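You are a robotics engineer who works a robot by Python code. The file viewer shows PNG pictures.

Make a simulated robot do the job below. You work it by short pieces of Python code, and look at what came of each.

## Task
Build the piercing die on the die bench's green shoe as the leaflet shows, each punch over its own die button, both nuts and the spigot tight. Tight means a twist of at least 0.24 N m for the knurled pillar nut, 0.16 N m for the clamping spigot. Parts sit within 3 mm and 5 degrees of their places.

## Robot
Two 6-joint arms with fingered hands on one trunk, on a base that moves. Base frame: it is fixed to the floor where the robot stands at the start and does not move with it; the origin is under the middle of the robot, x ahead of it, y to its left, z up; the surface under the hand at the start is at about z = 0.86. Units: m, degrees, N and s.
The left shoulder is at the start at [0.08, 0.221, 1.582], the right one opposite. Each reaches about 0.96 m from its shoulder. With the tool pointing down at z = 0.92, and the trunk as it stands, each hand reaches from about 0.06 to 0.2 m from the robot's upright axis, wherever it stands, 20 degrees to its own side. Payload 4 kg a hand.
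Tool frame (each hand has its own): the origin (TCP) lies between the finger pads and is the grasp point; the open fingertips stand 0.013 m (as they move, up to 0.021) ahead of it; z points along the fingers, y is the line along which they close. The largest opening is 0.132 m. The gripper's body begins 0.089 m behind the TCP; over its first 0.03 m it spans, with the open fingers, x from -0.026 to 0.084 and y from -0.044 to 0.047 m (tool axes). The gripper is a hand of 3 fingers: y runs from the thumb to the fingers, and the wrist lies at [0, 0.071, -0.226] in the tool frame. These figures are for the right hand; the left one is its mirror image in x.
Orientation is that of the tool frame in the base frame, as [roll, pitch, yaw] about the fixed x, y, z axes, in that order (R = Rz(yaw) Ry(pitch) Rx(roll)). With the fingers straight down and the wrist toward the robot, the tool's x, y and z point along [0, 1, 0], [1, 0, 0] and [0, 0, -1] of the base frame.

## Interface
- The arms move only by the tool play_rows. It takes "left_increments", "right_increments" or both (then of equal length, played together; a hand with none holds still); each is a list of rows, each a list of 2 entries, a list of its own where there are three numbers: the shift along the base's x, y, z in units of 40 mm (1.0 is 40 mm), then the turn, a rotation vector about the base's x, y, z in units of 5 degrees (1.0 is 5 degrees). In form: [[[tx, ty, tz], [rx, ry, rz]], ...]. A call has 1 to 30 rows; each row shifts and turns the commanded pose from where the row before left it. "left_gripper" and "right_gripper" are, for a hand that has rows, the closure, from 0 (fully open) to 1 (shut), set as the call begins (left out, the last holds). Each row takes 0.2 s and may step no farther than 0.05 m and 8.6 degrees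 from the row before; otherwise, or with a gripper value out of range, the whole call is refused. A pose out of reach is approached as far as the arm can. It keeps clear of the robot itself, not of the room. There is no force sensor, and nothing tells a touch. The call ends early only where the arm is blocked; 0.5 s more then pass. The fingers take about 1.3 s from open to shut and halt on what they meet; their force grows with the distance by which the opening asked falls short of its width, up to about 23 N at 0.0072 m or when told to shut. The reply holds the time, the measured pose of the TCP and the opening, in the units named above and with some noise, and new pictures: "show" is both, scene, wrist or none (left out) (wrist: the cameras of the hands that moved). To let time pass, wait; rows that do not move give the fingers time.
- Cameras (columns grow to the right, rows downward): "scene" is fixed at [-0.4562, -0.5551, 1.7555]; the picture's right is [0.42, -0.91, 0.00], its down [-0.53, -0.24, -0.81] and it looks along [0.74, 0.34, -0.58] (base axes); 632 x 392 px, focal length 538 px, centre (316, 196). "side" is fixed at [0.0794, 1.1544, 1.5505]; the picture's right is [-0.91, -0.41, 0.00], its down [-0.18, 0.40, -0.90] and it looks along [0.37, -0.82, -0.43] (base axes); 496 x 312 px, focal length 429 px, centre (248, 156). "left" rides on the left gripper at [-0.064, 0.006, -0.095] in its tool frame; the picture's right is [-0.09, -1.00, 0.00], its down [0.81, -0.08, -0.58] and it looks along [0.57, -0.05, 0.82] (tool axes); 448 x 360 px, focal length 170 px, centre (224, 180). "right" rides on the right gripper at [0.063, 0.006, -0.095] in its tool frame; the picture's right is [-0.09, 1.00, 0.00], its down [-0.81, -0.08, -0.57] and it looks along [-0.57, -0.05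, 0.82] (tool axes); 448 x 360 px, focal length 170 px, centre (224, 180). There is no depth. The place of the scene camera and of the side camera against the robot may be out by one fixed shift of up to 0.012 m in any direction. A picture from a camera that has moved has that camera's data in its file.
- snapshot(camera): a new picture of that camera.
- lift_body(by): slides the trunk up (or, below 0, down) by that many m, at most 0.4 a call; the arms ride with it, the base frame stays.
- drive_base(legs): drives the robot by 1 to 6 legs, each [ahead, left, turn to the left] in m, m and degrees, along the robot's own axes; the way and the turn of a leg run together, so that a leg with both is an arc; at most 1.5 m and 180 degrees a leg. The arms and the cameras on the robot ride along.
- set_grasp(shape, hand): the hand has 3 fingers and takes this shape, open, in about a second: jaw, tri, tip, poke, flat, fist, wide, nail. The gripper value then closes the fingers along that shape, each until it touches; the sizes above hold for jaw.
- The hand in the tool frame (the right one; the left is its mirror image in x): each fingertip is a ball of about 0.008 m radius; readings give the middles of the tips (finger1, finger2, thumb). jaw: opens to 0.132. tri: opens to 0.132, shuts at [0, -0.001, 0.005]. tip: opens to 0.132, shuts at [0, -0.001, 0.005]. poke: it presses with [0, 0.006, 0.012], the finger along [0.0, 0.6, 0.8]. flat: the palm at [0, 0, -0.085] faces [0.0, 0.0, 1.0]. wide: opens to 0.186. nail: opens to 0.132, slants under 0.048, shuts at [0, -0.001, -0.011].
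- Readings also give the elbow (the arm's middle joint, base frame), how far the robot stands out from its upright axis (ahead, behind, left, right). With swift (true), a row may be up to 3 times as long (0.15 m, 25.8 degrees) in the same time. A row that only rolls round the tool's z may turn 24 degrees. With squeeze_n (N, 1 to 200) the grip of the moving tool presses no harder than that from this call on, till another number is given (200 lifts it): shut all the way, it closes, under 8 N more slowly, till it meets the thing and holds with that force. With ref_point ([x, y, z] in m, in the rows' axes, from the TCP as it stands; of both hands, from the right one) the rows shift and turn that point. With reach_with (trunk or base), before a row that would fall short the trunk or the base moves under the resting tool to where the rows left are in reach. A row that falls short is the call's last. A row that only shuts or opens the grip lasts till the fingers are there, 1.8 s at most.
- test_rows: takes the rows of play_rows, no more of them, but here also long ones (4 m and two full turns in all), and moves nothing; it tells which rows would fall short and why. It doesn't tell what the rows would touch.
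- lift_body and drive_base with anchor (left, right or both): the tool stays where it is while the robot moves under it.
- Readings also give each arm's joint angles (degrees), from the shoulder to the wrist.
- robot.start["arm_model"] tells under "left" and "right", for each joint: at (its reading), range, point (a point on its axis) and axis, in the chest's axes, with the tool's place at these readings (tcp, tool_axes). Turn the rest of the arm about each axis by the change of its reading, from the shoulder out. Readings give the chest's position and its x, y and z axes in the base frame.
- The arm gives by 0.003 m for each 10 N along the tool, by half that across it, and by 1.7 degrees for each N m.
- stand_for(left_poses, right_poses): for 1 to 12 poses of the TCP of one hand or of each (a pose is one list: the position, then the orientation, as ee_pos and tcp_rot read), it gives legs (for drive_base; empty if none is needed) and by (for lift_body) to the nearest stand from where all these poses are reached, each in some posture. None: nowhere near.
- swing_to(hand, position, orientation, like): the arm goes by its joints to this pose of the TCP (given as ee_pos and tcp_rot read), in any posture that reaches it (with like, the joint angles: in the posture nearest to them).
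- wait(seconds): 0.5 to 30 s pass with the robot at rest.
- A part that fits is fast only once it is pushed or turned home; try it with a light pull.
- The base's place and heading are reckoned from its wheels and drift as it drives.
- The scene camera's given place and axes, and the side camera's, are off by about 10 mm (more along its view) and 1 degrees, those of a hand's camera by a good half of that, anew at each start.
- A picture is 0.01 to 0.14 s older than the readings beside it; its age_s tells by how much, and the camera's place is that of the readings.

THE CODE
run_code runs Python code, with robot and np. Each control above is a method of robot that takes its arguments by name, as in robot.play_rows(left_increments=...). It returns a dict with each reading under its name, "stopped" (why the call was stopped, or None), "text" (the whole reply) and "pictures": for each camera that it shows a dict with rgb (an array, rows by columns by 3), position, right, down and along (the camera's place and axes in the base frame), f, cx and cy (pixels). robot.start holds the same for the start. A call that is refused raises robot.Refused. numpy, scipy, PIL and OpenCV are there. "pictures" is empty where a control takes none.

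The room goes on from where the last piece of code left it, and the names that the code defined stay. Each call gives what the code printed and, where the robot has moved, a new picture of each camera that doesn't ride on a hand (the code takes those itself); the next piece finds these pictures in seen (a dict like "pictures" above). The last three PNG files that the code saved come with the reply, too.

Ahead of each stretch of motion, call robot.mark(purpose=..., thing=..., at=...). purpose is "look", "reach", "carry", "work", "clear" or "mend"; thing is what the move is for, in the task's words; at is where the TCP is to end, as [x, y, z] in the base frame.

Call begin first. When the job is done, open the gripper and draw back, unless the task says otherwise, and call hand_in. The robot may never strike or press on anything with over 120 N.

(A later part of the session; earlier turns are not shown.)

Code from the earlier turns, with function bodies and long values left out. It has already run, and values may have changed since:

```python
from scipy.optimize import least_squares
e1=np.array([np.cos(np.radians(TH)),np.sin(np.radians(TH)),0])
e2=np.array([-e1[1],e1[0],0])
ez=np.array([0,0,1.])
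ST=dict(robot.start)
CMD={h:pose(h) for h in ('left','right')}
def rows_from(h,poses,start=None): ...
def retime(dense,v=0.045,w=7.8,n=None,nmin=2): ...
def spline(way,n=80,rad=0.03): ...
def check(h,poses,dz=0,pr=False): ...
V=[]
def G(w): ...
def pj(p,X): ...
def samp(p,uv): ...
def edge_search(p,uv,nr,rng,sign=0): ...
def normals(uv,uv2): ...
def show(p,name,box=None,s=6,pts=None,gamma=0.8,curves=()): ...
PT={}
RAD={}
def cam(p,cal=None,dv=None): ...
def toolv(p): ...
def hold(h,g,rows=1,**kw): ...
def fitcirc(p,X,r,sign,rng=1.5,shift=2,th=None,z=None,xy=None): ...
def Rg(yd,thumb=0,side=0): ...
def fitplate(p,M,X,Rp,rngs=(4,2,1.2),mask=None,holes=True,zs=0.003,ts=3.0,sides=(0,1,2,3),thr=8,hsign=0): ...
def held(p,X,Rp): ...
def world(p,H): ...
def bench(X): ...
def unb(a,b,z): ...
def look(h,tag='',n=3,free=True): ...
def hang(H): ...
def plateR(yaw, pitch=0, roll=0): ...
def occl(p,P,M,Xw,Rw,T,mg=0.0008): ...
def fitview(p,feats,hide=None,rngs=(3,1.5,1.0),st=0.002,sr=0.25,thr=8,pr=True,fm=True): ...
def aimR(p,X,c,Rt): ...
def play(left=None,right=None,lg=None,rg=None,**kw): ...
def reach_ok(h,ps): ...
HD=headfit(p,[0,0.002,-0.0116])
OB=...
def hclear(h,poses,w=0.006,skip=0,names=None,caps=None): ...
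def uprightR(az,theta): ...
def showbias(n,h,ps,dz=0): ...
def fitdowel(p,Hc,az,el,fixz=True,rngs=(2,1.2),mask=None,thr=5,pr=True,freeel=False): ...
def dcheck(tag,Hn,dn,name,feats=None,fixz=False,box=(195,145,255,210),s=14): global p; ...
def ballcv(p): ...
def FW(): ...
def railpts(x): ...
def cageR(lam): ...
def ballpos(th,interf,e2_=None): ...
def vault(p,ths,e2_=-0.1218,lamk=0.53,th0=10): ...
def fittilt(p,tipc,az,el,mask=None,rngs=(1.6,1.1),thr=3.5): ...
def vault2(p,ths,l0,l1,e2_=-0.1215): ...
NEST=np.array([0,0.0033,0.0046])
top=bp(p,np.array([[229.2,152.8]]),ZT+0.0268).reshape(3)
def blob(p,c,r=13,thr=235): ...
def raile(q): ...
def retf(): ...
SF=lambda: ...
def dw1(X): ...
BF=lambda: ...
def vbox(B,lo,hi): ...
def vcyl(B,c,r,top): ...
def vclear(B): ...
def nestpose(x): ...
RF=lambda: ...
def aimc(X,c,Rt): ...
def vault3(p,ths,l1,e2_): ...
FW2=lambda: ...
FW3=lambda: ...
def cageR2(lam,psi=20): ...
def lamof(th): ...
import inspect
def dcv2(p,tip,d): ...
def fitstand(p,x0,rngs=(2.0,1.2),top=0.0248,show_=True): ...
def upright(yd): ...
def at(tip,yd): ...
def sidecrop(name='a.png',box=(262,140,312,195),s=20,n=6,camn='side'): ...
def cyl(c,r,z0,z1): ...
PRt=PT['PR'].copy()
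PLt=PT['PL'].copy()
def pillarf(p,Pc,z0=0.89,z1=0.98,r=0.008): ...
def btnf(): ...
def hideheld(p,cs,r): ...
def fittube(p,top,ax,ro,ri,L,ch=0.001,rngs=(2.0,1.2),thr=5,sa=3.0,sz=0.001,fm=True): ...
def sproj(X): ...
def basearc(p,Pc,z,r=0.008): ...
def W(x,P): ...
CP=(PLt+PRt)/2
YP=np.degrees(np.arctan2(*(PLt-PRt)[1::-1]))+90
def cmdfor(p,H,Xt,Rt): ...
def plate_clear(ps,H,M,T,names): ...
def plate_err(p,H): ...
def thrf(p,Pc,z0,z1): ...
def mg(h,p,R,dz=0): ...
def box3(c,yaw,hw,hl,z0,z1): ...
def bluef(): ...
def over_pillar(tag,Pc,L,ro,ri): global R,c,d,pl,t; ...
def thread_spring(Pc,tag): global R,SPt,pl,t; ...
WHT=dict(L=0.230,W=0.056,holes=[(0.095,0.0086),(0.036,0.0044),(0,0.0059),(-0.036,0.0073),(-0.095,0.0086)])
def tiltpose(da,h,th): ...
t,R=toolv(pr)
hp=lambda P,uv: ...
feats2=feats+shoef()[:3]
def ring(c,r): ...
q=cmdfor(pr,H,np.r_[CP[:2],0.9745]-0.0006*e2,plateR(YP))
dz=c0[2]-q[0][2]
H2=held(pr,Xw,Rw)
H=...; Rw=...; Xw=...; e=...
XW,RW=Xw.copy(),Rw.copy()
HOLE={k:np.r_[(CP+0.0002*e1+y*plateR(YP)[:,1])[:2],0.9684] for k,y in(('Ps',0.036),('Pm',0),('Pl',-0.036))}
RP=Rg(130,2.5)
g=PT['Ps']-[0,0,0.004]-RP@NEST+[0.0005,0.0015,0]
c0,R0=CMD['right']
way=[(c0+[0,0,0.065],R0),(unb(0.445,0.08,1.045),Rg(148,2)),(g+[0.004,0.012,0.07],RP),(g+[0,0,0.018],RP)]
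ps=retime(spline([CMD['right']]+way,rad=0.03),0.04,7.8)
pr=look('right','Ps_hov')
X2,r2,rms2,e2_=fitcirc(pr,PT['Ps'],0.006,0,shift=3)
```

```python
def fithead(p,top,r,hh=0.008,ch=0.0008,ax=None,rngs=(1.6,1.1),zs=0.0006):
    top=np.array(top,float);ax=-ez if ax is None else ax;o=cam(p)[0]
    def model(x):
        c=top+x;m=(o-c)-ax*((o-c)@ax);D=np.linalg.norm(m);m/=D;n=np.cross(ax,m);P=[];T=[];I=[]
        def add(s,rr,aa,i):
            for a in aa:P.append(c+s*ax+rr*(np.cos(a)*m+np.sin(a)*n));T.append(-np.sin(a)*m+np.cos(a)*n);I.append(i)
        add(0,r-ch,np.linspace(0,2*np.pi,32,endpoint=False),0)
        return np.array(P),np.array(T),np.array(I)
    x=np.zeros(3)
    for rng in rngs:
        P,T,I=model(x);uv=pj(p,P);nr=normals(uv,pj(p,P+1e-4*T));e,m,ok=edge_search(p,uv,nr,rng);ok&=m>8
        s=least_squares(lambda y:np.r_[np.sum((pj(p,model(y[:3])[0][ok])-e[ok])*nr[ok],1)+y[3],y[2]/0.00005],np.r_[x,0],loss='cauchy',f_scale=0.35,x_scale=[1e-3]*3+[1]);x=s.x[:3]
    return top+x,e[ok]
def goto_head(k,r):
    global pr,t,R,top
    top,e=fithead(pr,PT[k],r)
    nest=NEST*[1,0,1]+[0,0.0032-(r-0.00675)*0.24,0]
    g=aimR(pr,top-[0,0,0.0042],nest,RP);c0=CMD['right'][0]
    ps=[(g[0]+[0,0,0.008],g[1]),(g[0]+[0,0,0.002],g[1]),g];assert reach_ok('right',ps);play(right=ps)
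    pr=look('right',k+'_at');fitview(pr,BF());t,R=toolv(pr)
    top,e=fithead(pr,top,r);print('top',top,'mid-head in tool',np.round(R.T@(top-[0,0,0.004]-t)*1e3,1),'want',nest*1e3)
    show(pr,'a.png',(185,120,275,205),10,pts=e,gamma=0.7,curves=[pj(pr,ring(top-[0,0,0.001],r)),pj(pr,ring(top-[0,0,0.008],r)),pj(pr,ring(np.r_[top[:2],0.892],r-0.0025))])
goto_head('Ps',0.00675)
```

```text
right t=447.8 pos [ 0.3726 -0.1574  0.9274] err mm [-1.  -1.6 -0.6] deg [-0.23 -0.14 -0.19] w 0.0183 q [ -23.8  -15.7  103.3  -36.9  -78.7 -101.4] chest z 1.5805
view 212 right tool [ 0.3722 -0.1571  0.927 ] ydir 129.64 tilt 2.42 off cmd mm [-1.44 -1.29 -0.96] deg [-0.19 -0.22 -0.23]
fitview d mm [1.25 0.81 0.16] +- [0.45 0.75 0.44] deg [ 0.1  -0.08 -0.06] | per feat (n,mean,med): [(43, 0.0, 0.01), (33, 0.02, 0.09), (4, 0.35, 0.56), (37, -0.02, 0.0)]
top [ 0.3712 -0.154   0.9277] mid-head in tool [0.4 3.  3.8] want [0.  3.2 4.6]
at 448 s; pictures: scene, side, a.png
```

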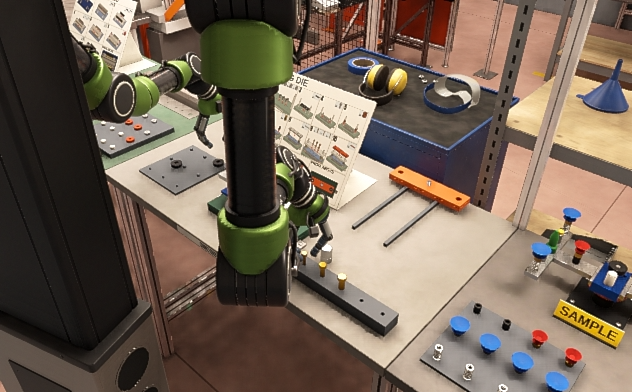

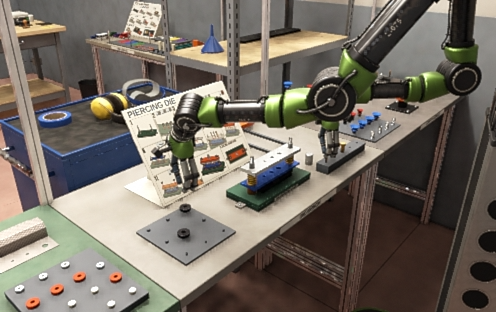

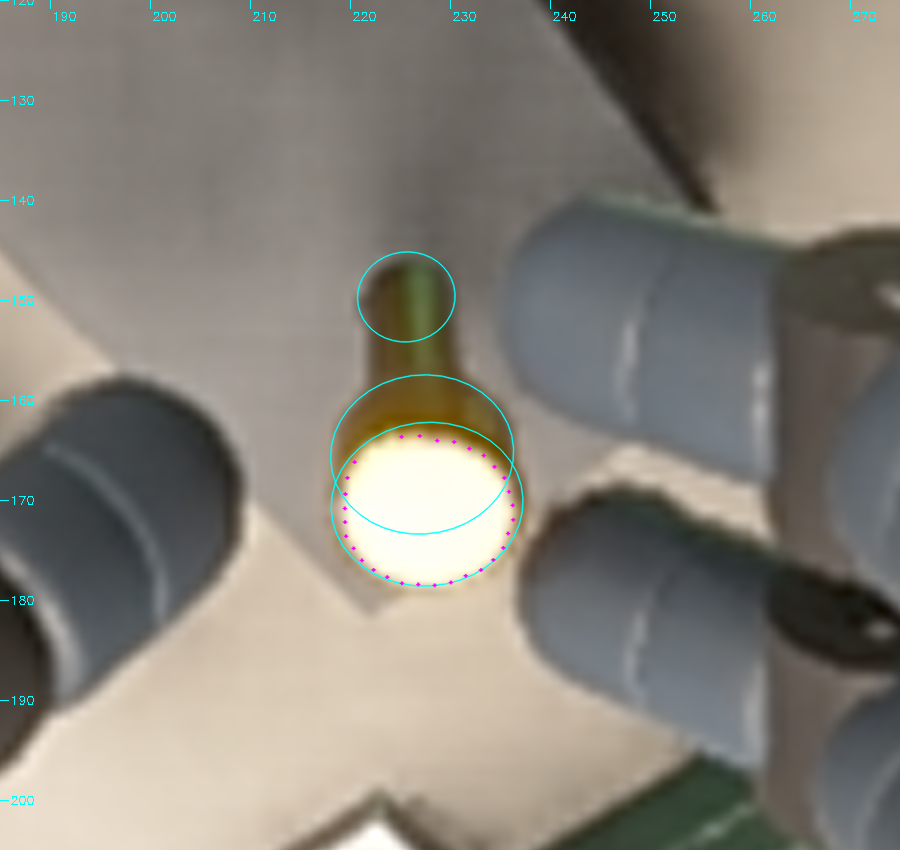

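```python
def pull_punch(k,r,sq):
    global pr,t,R,HD,AXt
    robot.mark(purpose='carry',thing={'Ps':'small','Pm':'middle','Pl':'large'}[k]+' punch',at=[float(x) for x in HOLE[k]+[0,0,0.018]])
    hold('right',1.0,squeeze_n=sq)
    pr=look('right',k+'_shut',n=2,free=False);t,R=toolv(pr)
    tp,e=fithead(pr,top,r);HD=R.T@(tp-t);AXt=R.T@(-ez);print('head top in tool',np.round(HD*1e3,1),ST['right_fingertips'])
    c0,R0=CMD['right']
    play(right=[(c0+[0,0,z],R0) for z in(0.004,0.012,0.022,0.034,0.048)])
    pr=look('right',k+'_out');t,R=toolv(pr)
    tp,e=fithead(pr,t+R@HD,r);print('head top in tool',np.round(R.T@(tp-t)*1e3,1),ST['right_fingertips'])
    d=R@AXt
    show(pr,'a.png',(195,115,265,195),12,pts=e,gamma=0.7,curves=[pj(pr,ring(tp+L*d,r-0.003)) for L in(0.05,0.065)])
    show(V[-2],'c.png',(195,115,265,195),8,gamma=0.7)
    u,v=sproj(tp).astype(int);sidecrop('b.png',(u-20,v-15,u+20,v+35),s=16,n=8)
pull_punch('Ps',0.00675,4.5)
```

```text
right t=449.1 pos [ 0.3726 -0.1574  0.9271] err mm [-1.  -1.6 -0.9] deg [-0.23 -0.14 -0.19] w 0.0041 q [ -23.8  -15.7  103.3  -36.9  -78.7 -101.4] chest z 1.5805
view 213 right tool [ 0.3722 -0.1571  0.9267] ydir 129.63 tilt 2.43 off cmd mm [-1.44 -1.29 -1.21] deg [-0.19 -0.21 -0.24]
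head top in tool [ 0.7  3.1 -0.8] [[0.0126, 0.0089, 0.0047], [-0.0115, 0.0111, 0.0051], [0.0006, -0.0101, 0.0044]]
right t=450.6 pos [ 0.3729 -0.1566  0.9759] err mm [-0.7 -0.8 -0.1] deg [-0.04 -0.37 -0.29] w 0.0027 q [ -23.8  -16.2  111.7  -36.3  -85.  -106.1] chest z 1.5805
view 214 right tool [ 0.3734 -0.1566  0.9758] ydir 129.51 tilt 2.42 off cmd mm [-0.26 -0.78 -0.15] deg [-0.07 -0.34 -0.37]
head top in tool [ 0.5  3.3 -0.8] [[0.0122, 0.0081, 0.0045], [-0.0115, 0.0111, 0.0051], [0.0006, -0.0101, 0.0044]]
at 451 s; pictures: scene, side, a.png, c.png, b.png
```

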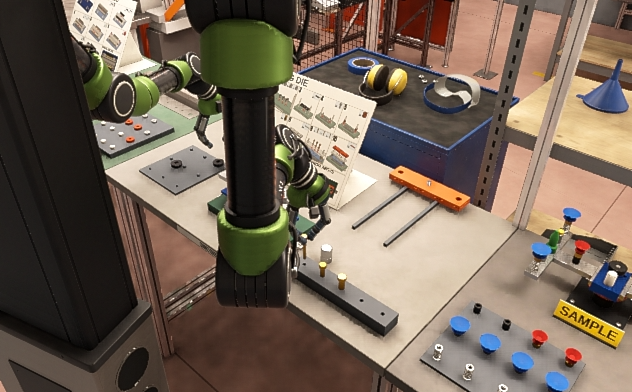

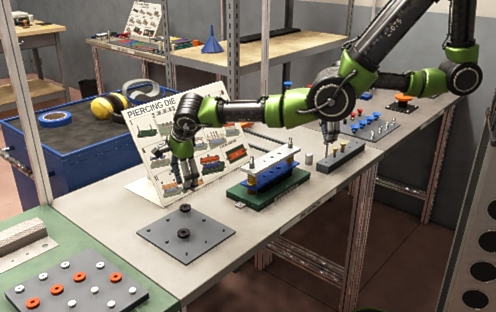

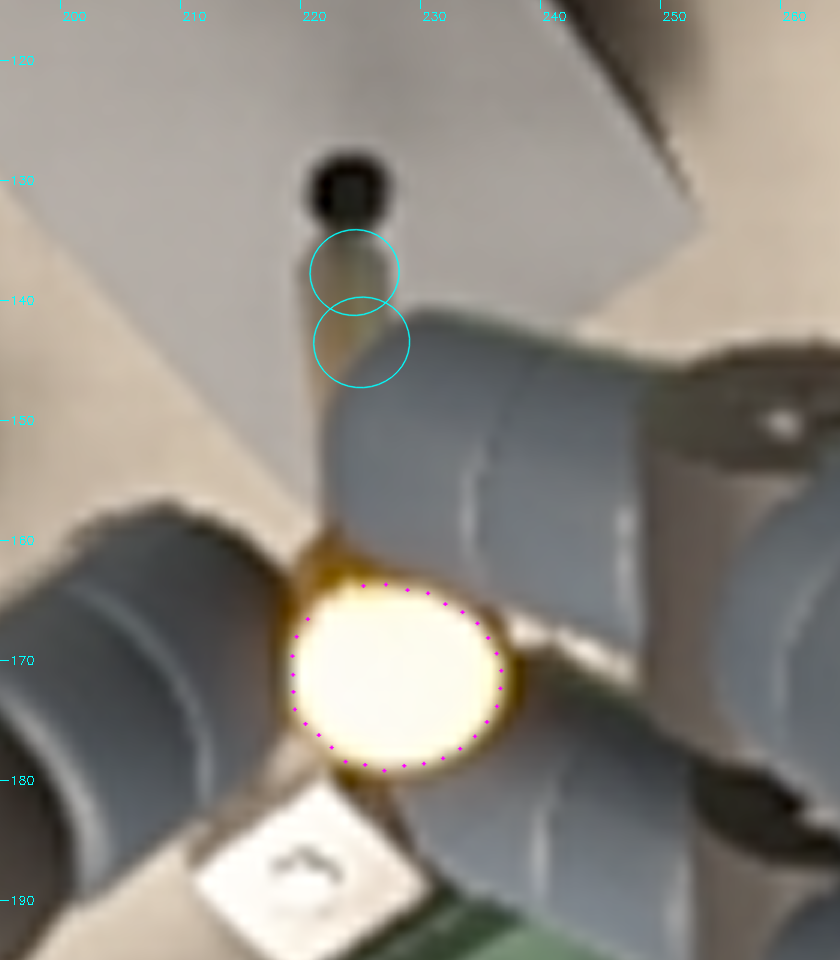

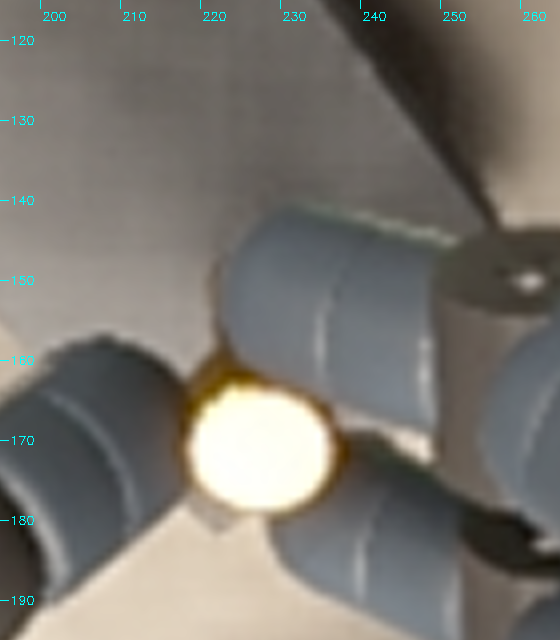

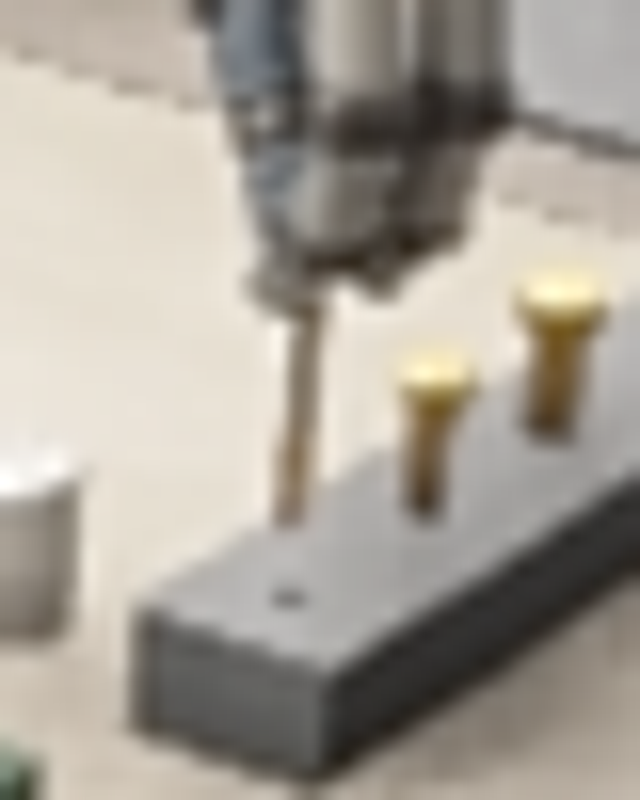

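```python
LP=0.066
def fitshank(p,head,tip,rs,L=LP,rngs=(1.8,1.2),thr=4,vis=None):
    """refine the tip (two lateral dof) from the shank's outline and its end"""
    o=cam(p)[0];d0=(tip-head)/np.linalg.norm(tip-head);m0=(o-tip)-d0*((o-tip)@d0);m0/=np.linalg.norm(m0);n0=np.cross(d0,m0)
    def model(x):
        d=tip+x[0]*m0+x[1]*n0-head;d/=np.linalg.norm(d);m=(o-head)-d*((o-head)@d);D=np.linalg.norm(m);m/=D;n=np.cross(d,m);da=np.arccos(rs/D);P=[];T=[];I=[]
        for a in np.linspace(-1.1,1.1,9):P.append(head+(L-0.001)*d+rs*(np.cos(a)*m+np.sin(a)*n));T.append(-np.sin(a)*m+np.cos(a)*n);I.append(0)
        for i,sg in((1,1),(2,-1)):
            for s in np.linspace(0.035,L-0.003,12):P.append(head+s*d+rs*(np.cos(da)*m+sg*np.sin(da)*n));T.append(d);I.append(i)
        return np.array(P),np.array(T),np.array(I),head+L*d
    x=np.zeros(2)
    for rng in rngs:
        P,T,I,_=model(x);uv=pj(p,P);nr=normals(uv,pj(p,P+1e-4*T));e,m,ok=edge_search(p,uv,nr,rng);ok&=m>thr
        ok&=~((uv[:,1]>139)&(uv[:,0]>(vis or 226)))
        s=least_squares(lambda y:np.r_[np.sum((pj(p,model(y)[0][ok])-e[ok])*nr[ok],1),0.3*y/0.0015],x,loss='cauchy',f_scale=0.35,x_scale=1e-3);x=s.x
    r=s.fun[:ok.sum()];print('tip shift mm',np.round(x*1e3,2),[(int((I[ok]==i).sum()),round(float(np.median(r[I[ok]==i])),2)) for i in range(3) if (I[ok]==i).any()])
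    return model(x)[3],e[ok]
def carry_punch(k,r,TIPt):
    global pr,t,R,tipw,hd
    c0,R0=CMD['right']
    q=aimR(pr,HOLE[k]+[0,0,0.008],TIPt,R);q=(q[0]+[0,-0.0005,0],R0);b=bench(q[0]);b0=bench(c0)
    way=[(unb(b0[0]+0.005,b0[1]+0.03,1.03),R0),(unb(0.425,0.07,1.056),R0),(unb(0.445,b[1]-0.012,1.054),R0),q]
    ps=retime(spline([CMD['right']]+way,rad=0.03),0.032,7.8)
    cl=min(min(OB[n](a+B@(TIPt*f)) for n in('PR','white','PL','spr2')) for a,B in ps[:-1] for f in(0.4,0.7,1))
    print(len(ps),'shank clearance',round(cl*1e3,1),hclear('right',ps,w=0.006,names=['PR','PL']))
    assert reach_ok('right',ps) and cl>0.008;play(right=ps)
    pr=look('right',k+'_over');t,R=toolv(pr)
    hide=hideheld(pr,[t+R@(HD+s*(TIPt-HD)) for s in np.linspace(0,1,12)],r)
    Xq,Rq,e=fitplate(pr,WHT,np.r_[CP[:2],0.9684],plateR(YP),ts=0.4,zs=0.001,rngs=(3,1.5,1),mask=lambda u,v:~hide(None,np.c_[u,v]))
    hole=Xq+{'Ps':0.036,'Pm':0,'Pl':-0.036}[k]*Rq[:,1]
    hd,e1_=fithead(pr,t+R@HD,r);tipw,e2_=fitshank(pr,hd,t+R@TIPt,r-0.003)
    print('head in tool',np.round(R.T@(hd-t)*1e3,1),'tip in tool',np.round(R.T@(tipw-t)*1e3,1),'tip-hole',np.round((tipw-hole)*1e3,1),'head-hole',np.round((hd-hole)*1e3,1))
    show(pr,'a.png',(195,110,265,190),12,pts=np.r_[e,e1_,e2_],gamma=0.8,curves=[pj(pr,ring(tipw+[0,0,0.001],r-0.003))])
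    u,v=sproj(tipw).astype(int);sidecrop('b.png',(u-20,v-30,u+20,v+15),s=16,n=8)
    return hole
hd,e=fithead(pr,t+R@HD,0.00675);tipw,e=fitshank(pr,hd,hd+LP*(R@AXt),0.00375);TIPt=R.T@(tipw-t);print(np.round(TIPt*1e3,1))
hole=carry_punch('Ps',0.00675,TIPt)
```

```text
tip shift mm [ 0.1  -0.86] [(8, 0.08), (2, -0.14), (12, 0.06)]
[ 0.1 -0.3 65.1]
12 shank clearance 13.0 {}
right t=453.5 pos [0.509  0.0684 1.042 ] err mm [-0.4 -2.7  0.4] deg [-0.16 -0.08 -0.29] w 0.001 q [-41.1  21.1  79.8 -38.3 -99.8 -95.7] chest z 1.5799
view 215 right tool [0.5088 0.0693 1.0412] ydir 129.53 tilt 2.52 off cmd mm [-0.66 -1.78 -0.43] deg [-0.2  -0.08 -0.34]
plate [0.4969 0.0374 0.9697] yaw 163.37 tilt about e1,e2 (deg) [0.43 0.25] n 221 med 0.12
tip shift mm [2.31 0.75] [(9, -0.02), (3, -0.11)]
head in tool [ 0.9  3.3 -0.8] tip in tool [ 2.4  0.4 65.1] tip-hole [-2.8 -2.   6.2] head-hole [-1.2 -0.5 72.2]
at 453 s; pictures: scene, side, a.png, b.png
```

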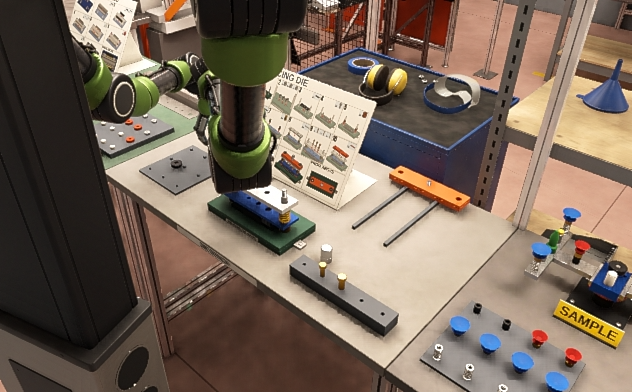

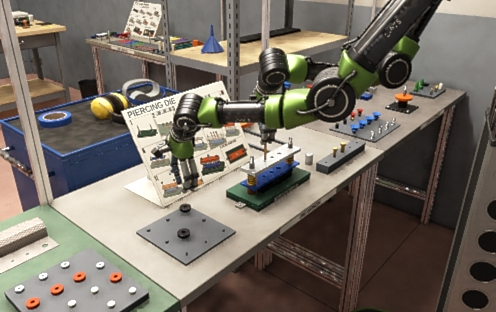

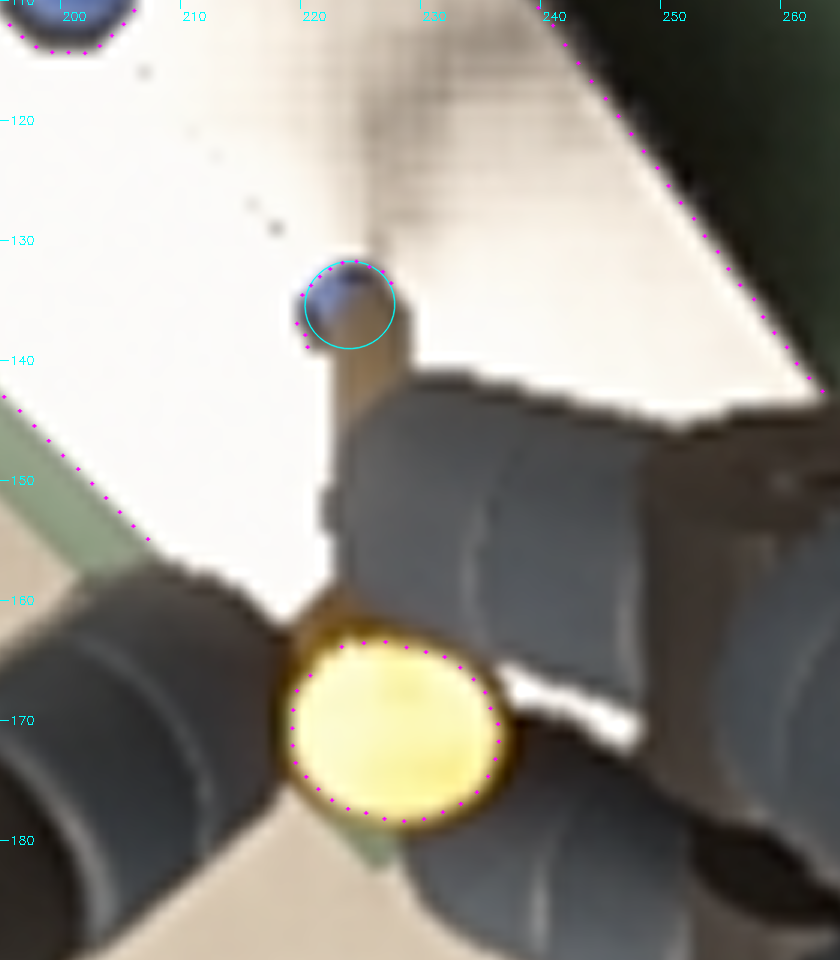

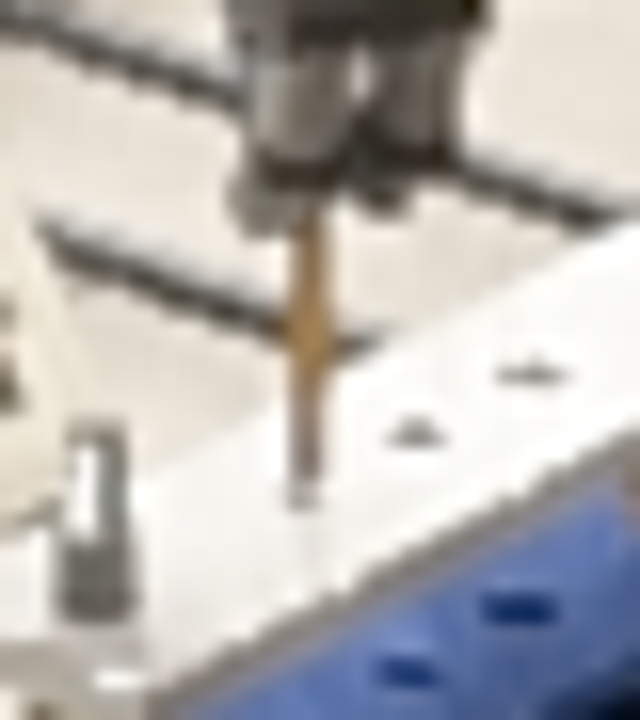

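```python
TIPt=np.array([0.0002,0.0018,0.0651]);err=(t+R@TIPt-hole);print(err)
def insert_punch(k,r,err):
    global pr,t,R
    c0,R0=CMD['right'];dxy=-np.array(err)*[1,1,0];h0=err[2]
    ps=[(c0+dxy-[0,0,z],R0) for z in(0.001,h0-0.001,h0+0.003,h0+0.008,h0+0.014)]
    assert reach_ok('right',ps);play(right=ps)
    pr=look('right',k+'_in',n=2);t,R=toolv(pr)
    hd,e1_=fithead(pr,t+R@HD,r);print('head in tool',np.round(R.T@(hd-t)*1e3,1),ST['right_fingertips'])
    show(pr,'a.png',(195,110,265,190),10,pts=e1_,gamma=0.8)
    u,v=sproj(HOLE[k]).astype(int);sidecrop('b.png',(u-20,v-25,u+20,v+20),s=14,n=6)
insert_punch('Ps',0.00675,err*[0.9,1,1])
```

```text
[-0.002   0.0005  0.0063]
right t=455.8 pos [0.5103 0.0677 1.0207] err mm [-0.9 -2.9 -0.6] deg [-0.09 -0.15 -0.29] w 0.001 q [-40.9  21.   76.5 -38.  -96.9 -93.7] chest z 1.5799
view 216 right tool [0.5102 0.0687 1.0209] ydir 129.58 tilt 2.44 off cmd mm [-1.02 -1.93 -0.42] deg [-0.15 -0.23 -0.29]
head in tool [ 0.8  3.3 -0.8] [[0.0122, 0.0081, 0.0045], [-0.0115, 0.0111, 0.0051], [0.0004, -0.0109, 0.0051]]
at 456 s; pictures: scene, side, a.png, b.png
```

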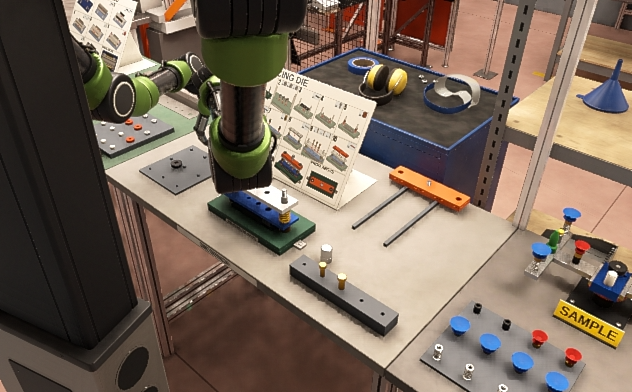

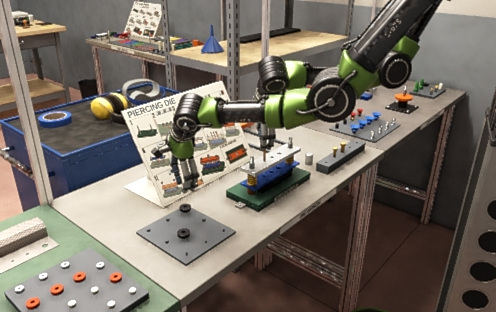

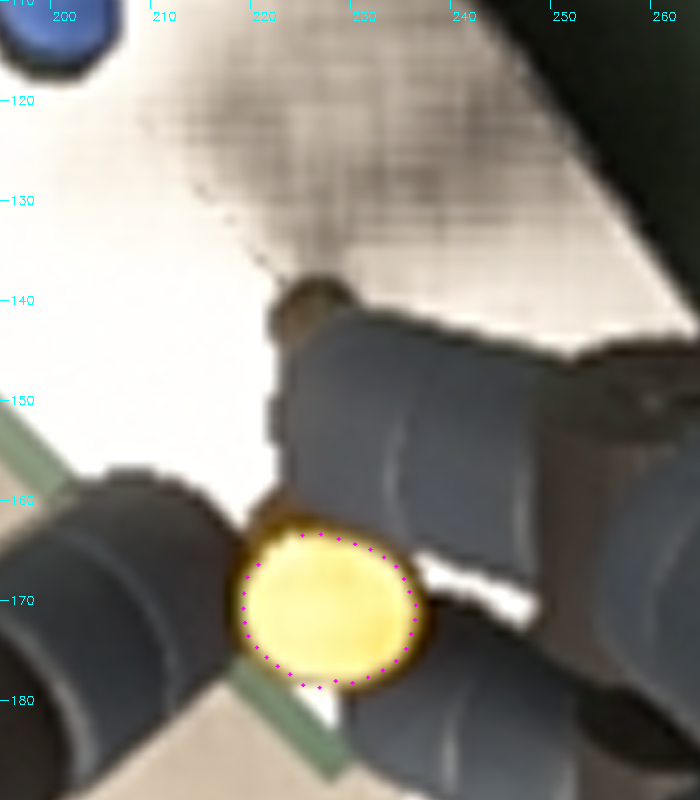

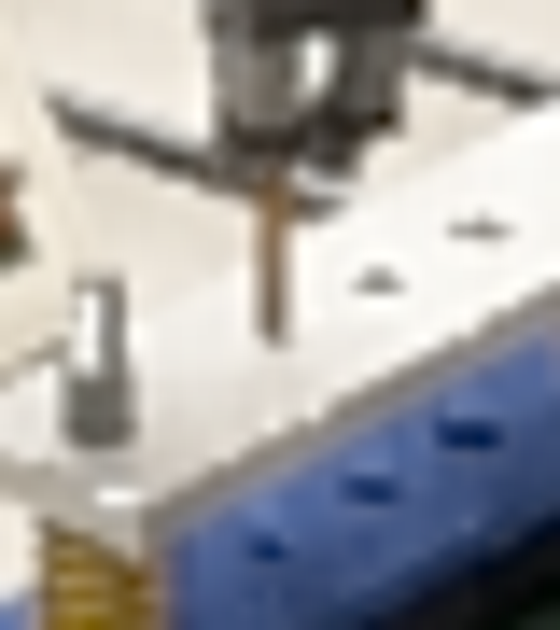

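```python
def seat_punch(k,r,dxy,wopen):
    global pr,t,R
    c0,R0=CMD['right'];tgt=np.r_[c0[:2]+dxy,c0[2]+0.9838-t[2]]
    ps=retime(spline([CMD['right'],(tgt,R0)]),0.014,7.8);assert reach_ok('right',ps);play(right=ps)
    robot.mark(purpose='clear',thing={'Ps':'small','Pm':'middle','Pl':'large'}[k]+' punch',at=[float(tgt[0]),float(tgt[1]),1.04])
    hold('right',G(wopen),squeeze_n=200)
    pr=look('right',k+'_rel');t,R=toolv(pr)
    hide=hideheld(pr,[HOLE[j]+[0,0,0.005] for j in HOLE],0.012)
    Xq,Rq,e=fitplate(pr,WHT,np.r_[CP[:2],0.9684],plateR(YP),ts=0.4,zs=0.001,rngs=(3,1.5,1),holes=False)
    hole=Xq+{'Ps':0.036,'Pm':0,'Pl':-0.036}[k]*Rq[:,1]
    show(pr,'a.png',(190,125,270,205),10,gamma=0.8,curves=[pj(pr,ring(hole,r)),pj(pr,ring(hole+[0,0,0.008],r-0.0008))])
    u,v=sproj(HOLE[k]).astype(int);sidecrop('b.png',(u-25,v-15,u+25,v+25),s=14,n=6)
seat_punch('Ps',0.00675,np.array([-0.0001,0.0008]),0.020)
```

```text
right t=457.5 pos [0.5104 0.0688 0.9851] err mm [-0.7 -2.6  0.9] deg [-0.25 -0.28 -0.29] w 0.0034 q [-41.   21.3  69.9 -37.7 -92.  -89.8] chest z 1.5798
right t=458.8 pos [0.5097 0.0717 0.9856] err mm [-1.4  0.3  1.4] deg [-0.32 -0.35 -0.29] w 0.0224 q [-41.1  21.4  69.9 -37.8 -92.  -89.8] chest z 1.5797
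view 217 right tool [0.5101 0.0711 0.9853] ydir 129.60 tilt 2.29 off cmd mm [-1.01 -0.27  1.03] deg [-0.22 -0.37 -0.28]
plate [0.4983 0.0397 0.9684] yaw 163.10 tilt about e1,e2 (deg) [-0.08  0.  ] n 154 med 0.11
at 459 s; pictures: scene, side, a.png, b.png
```

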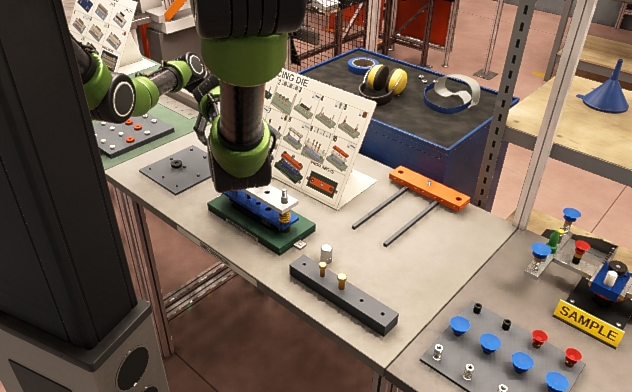

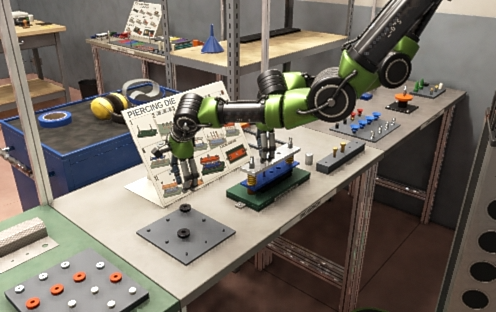

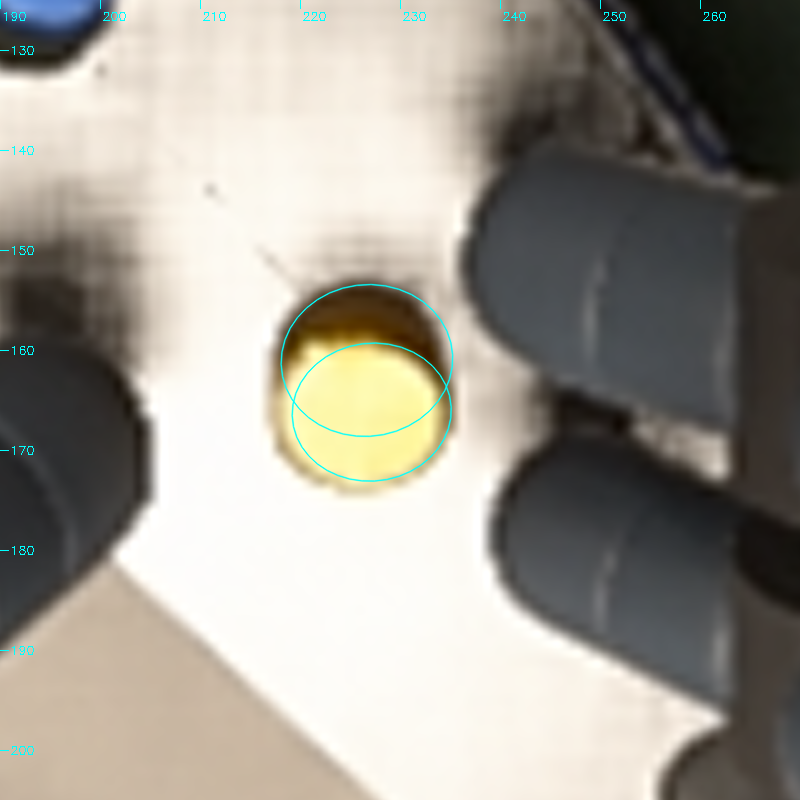

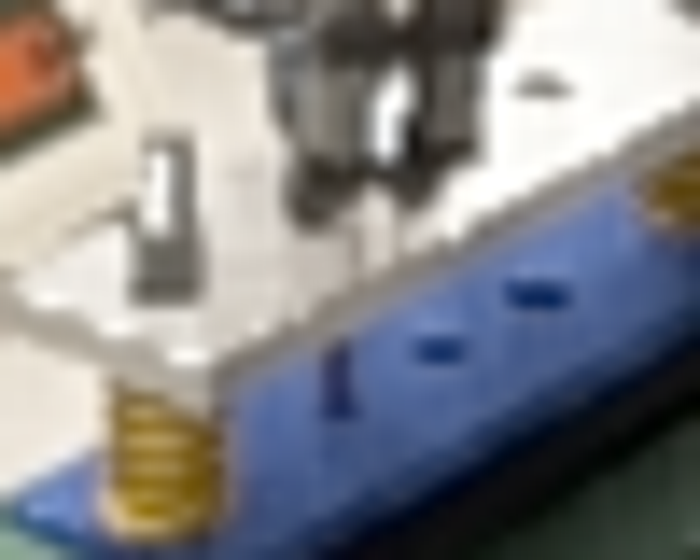

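```python
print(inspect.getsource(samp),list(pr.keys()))
OB['Ps']=cyl(HOLE['Ps'],0.007,0.9,0.9765)
def to_punch(k,w):
    global pr
    g=PT[k]-[0,0,0.004]-RP@NEST+[0.001,0.002,0];c0,R0=CMD['right'];b=bench(c0)
    way=[(c0+[0,0,0.04],R0),(unb(0.43,0.085,1.04),RP),(g+[0.004,0.012,0.075],RP),(g+[0,0,0.018],RP)]
    ps=retime(spline([CMD['right']]+way,rad=0.03),0.042,7.8)
    print(len(ps),hclear('right',ps,w=w))
    assert reach_ok('right',ps)
    robot.mark(purpose='reach',thing={'Ps':'small','Pm':'middle','Pl':'large'}[k]+' punch',at=[float(x) for x in g])
    play(right=ps,rg=G(w))
    pr=look('right',k+'_hov');fitview(pr,BF())
to_punch('Pm',0.023)
goto_head('Pm',0.00825)
```

```text
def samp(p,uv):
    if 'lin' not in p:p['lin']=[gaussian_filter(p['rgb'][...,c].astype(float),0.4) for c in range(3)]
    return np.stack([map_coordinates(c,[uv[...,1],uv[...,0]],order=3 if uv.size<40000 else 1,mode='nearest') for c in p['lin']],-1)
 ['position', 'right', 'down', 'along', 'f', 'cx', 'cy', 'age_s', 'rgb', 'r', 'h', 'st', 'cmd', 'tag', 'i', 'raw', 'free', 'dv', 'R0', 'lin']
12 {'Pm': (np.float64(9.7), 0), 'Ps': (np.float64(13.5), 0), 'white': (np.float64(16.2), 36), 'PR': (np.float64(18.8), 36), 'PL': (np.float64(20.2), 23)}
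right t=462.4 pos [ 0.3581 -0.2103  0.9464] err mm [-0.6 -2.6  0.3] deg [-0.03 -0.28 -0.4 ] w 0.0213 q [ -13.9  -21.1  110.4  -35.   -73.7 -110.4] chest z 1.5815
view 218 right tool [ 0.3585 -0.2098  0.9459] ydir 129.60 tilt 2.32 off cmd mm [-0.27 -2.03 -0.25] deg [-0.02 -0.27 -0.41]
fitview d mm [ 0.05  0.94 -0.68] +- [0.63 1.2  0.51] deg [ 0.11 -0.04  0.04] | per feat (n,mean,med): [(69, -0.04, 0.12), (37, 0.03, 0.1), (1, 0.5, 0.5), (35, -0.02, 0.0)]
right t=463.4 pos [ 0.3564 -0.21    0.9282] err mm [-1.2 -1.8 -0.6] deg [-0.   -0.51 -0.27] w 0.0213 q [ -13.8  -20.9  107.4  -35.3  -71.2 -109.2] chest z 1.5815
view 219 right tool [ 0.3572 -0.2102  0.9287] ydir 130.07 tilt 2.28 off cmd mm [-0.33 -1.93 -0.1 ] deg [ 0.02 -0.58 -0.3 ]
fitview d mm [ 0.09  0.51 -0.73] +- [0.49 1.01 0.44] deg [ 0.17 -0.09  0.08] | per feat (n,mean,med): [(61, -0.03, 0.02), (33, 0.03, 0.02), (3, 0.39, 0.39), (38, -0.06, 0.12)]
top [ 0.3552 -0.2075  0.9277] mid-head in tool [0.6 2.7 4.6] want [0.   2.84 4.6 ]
at 463 s; pictures: scene, side, a.png
```

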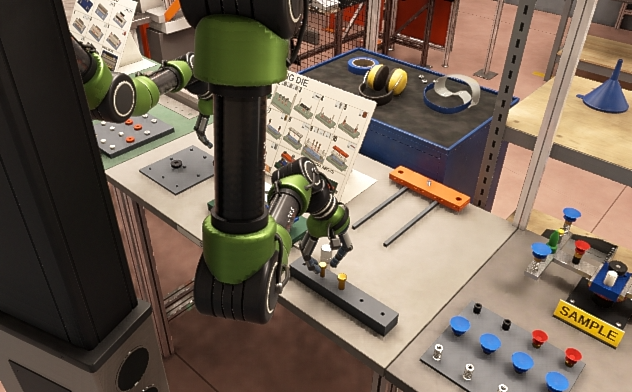

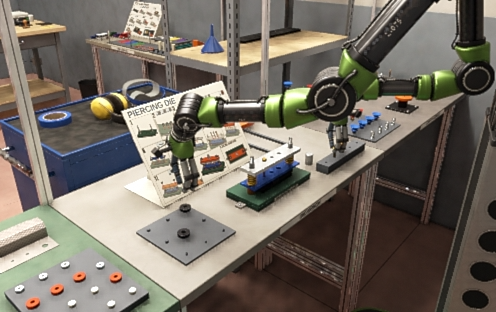

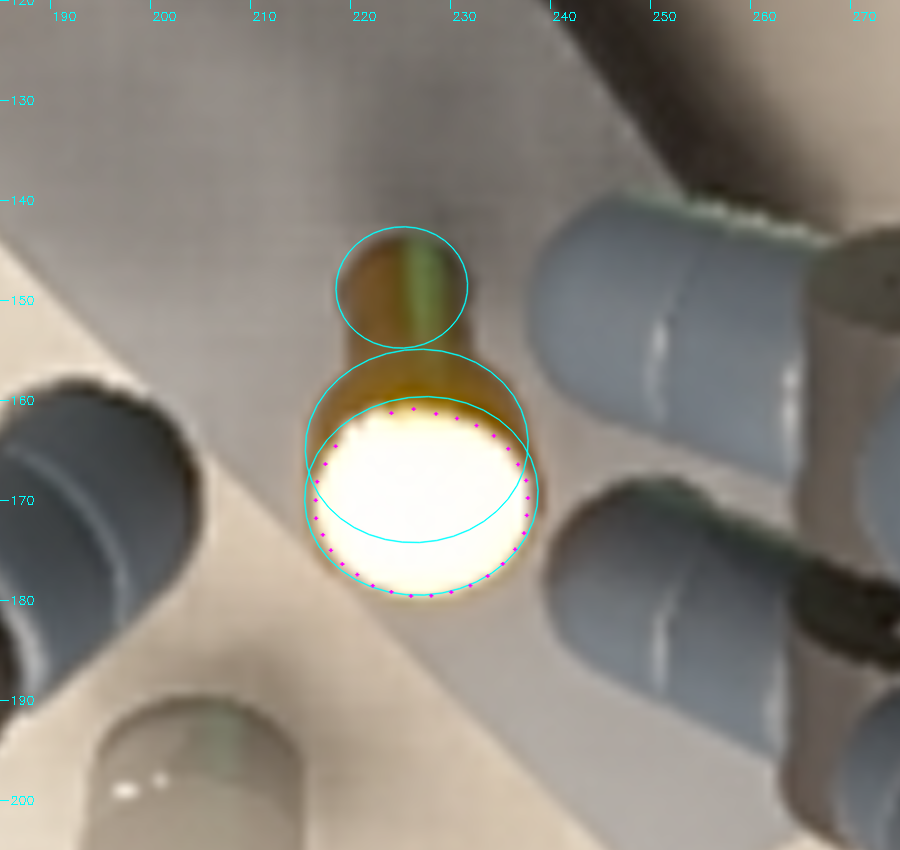

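```python
def brown(p):
    q=dict(p);q.pop('lin',None);im=p['rgb'].astype(float);b=np.clip(im[...,0]-im[...,2],0,255)*2
    q['rgb']=np.repeat(b[...,None],3,2);return q
_fitshank=fitshank
def fitshank(p,head,tip,rs,**kw):return _fitshank(brown(p),head,tip,rs,rngs=(3,1.8,1.2),thr=8,**kw)
pull_punch('Pm',0.00825,5)
hd,e=fithead(pr,t+R@HD,0.00825);tipw,e=fitshank(pr,hd,hd+LP*(R@AXt),0.00525);TIPt=R.T@(tipw-t);print(np.round(TIPt*1e3,1))
show(pr,'c.png',(205,120,245,160),16,pts=e,curves=[pj(pr,ring(tipw+[0,0,0.001],0.00525))])
```

```text
right t=464.5 pos [ 0.3563 -0.2098  0.9279] err mm [-1.3 -1.6 -0.9] deg [-0.   -0.51 -0.27] w 0.0053 q [ -13.9  -20.8  107.3  -35.4  -71.2 -109.1] chest z 1.5815
view 220 right tool [ 0.3572 -0.21    0.9284] ydir 130.07 tilt 2.29 off cmd mm [-0.38 -1.78 -0.4 ] deg [ 0.02 -0.56 -0.3 ]
head top in tool [0.6 2.1 0.8] [[0.0128, 0.0108, 0.0058], [-0.0122, 0.0119, 0.0054], [-0.0001, -0.0131, 0.0036]]
right t=466.0 pos [ 0.3563 -0.2109  0.9754] err mm [-1.3 -2.7 -1.4] deg [-0.18 -0.14 -0.07] w 0.0054 q [ -13.7  -21.4  115.7  -34.1  -78.  -114.2] chest z 1.5815
view 221 right tool [ 0.3567 -0.2105  0.9757] ydir 130.20 tilt 2.40 off cmd mm [-0.86 -2.3  -1.12] deg [-0.22 -0.13 -0.15]
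head top in tool [0.7 2.1 0.8] [[0.0128, 0.0108, 0.0058], [-0.0122, 0.0119, 0.0054], [-0.0001, -0.0131, 0.0036]]
tip shift mm [-1.21  0.71] [(3, -0.05), (12, -0.07)]
[-0.3  0.2 66.7]
at 466 s; pictures: scene, side, a.png, b.png, c.png
```

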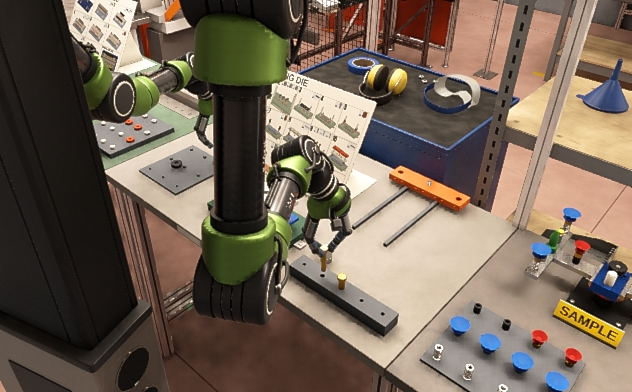

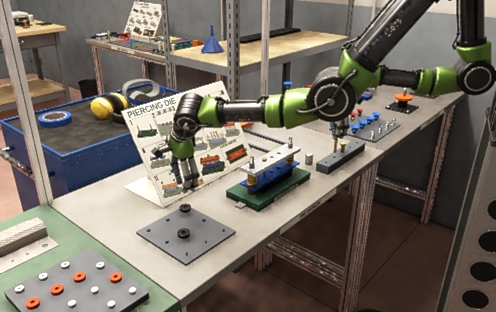

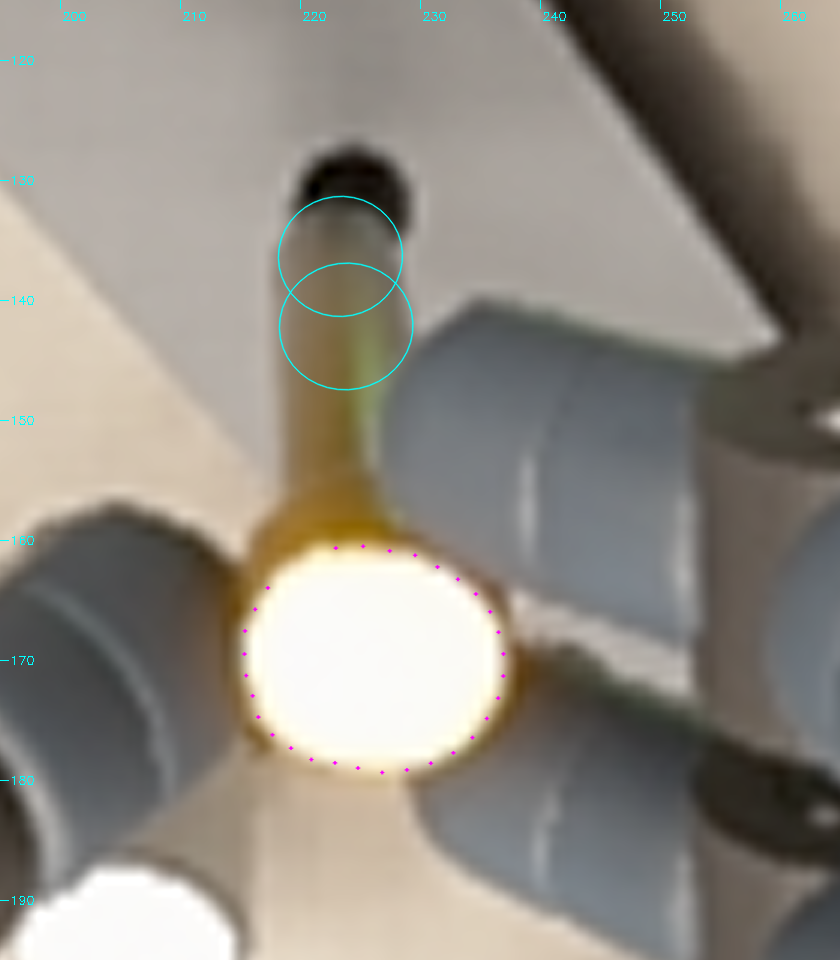

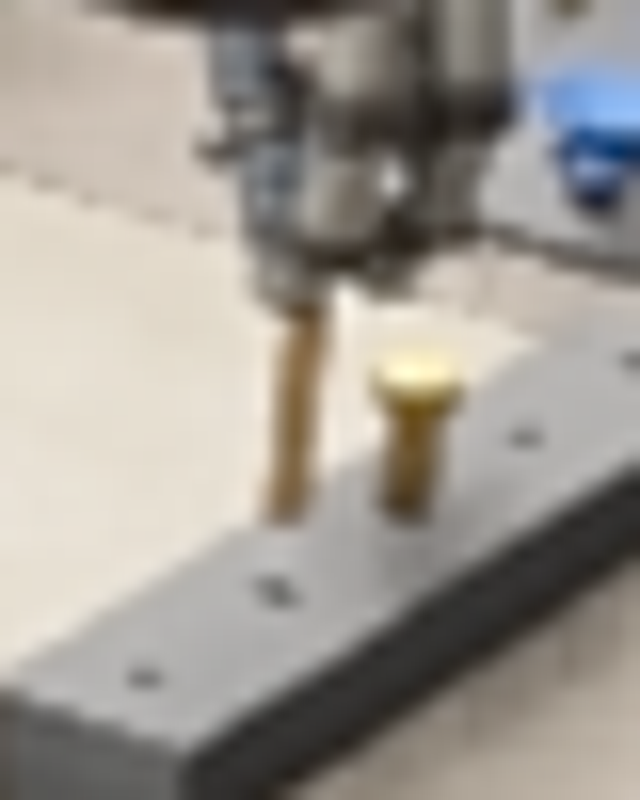

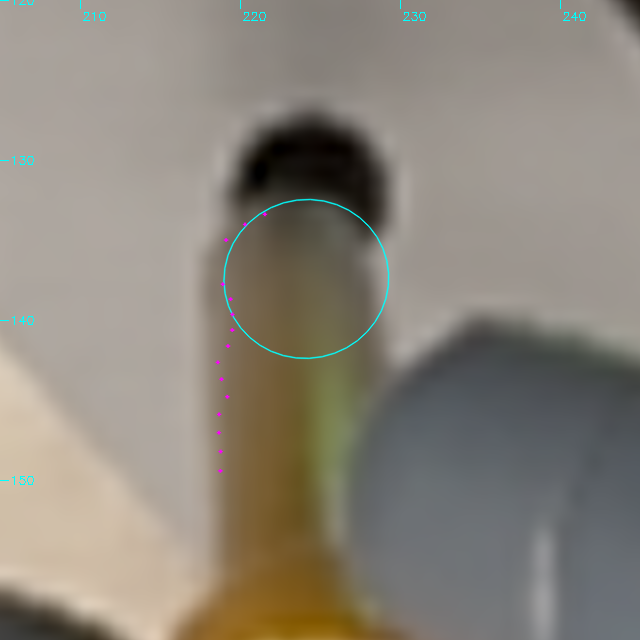

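```python
TIPt=np.array([0.0003,-0.0003,0.0667])
hole=carry_punch('Pm',0.00825,TIPt)
print(pj(pr,(t+R@TIPt+[0,0,0.001])[None]),pj(pr,hole[None]),(t+R@TIPt-hole))
show(pr,'c.png',(205,120,245,160),18,gamma=0.7,curves=[pj(pr,ring(t+R@TIPt+[0,0,0.001],0.00525))])
```

```text
12 shank clearance 13.3 {}
right t=469.0 pos [0.4987 0.037  1.0443] err mm [-1.2 -1.4  0.1] deg [-0.18 -0.14 -0.07] w 0.0054 q [ -38.9   16.5   86.9  -38.4 -100.   -99.4] chest z 1.5804
view 222 right tool [0.4991 0.0372 1.0435] ydir 130.20 tilt 2.37 off cmd mm [-0.76 -1.19 -0.67] deg [-0.25 -0.15 -0.16]
plate [0.4969 0.0378 0.9693] yaw 163.25 tilt about e1,e2 (deg) [ 0.32 -0.33] n 215 med 0.13
tip shift mm [-0.72 -0.48] [(9, -0.04), (2, -0.19), (12, 0.42)]
head in tool [0.8 1.9 0.8] tip in tool [-0.4 -0.8 66.7] tip-hole [1.  0.9 7.5] head-hole [ 0.4  0.4 73.5]
[[223.6226 136.9641]] [[222.837  133.5153]] [0.0001 0.0008 0.0076]
at 469 s; pictures: scene, side, a.png, b.png, c.png
```

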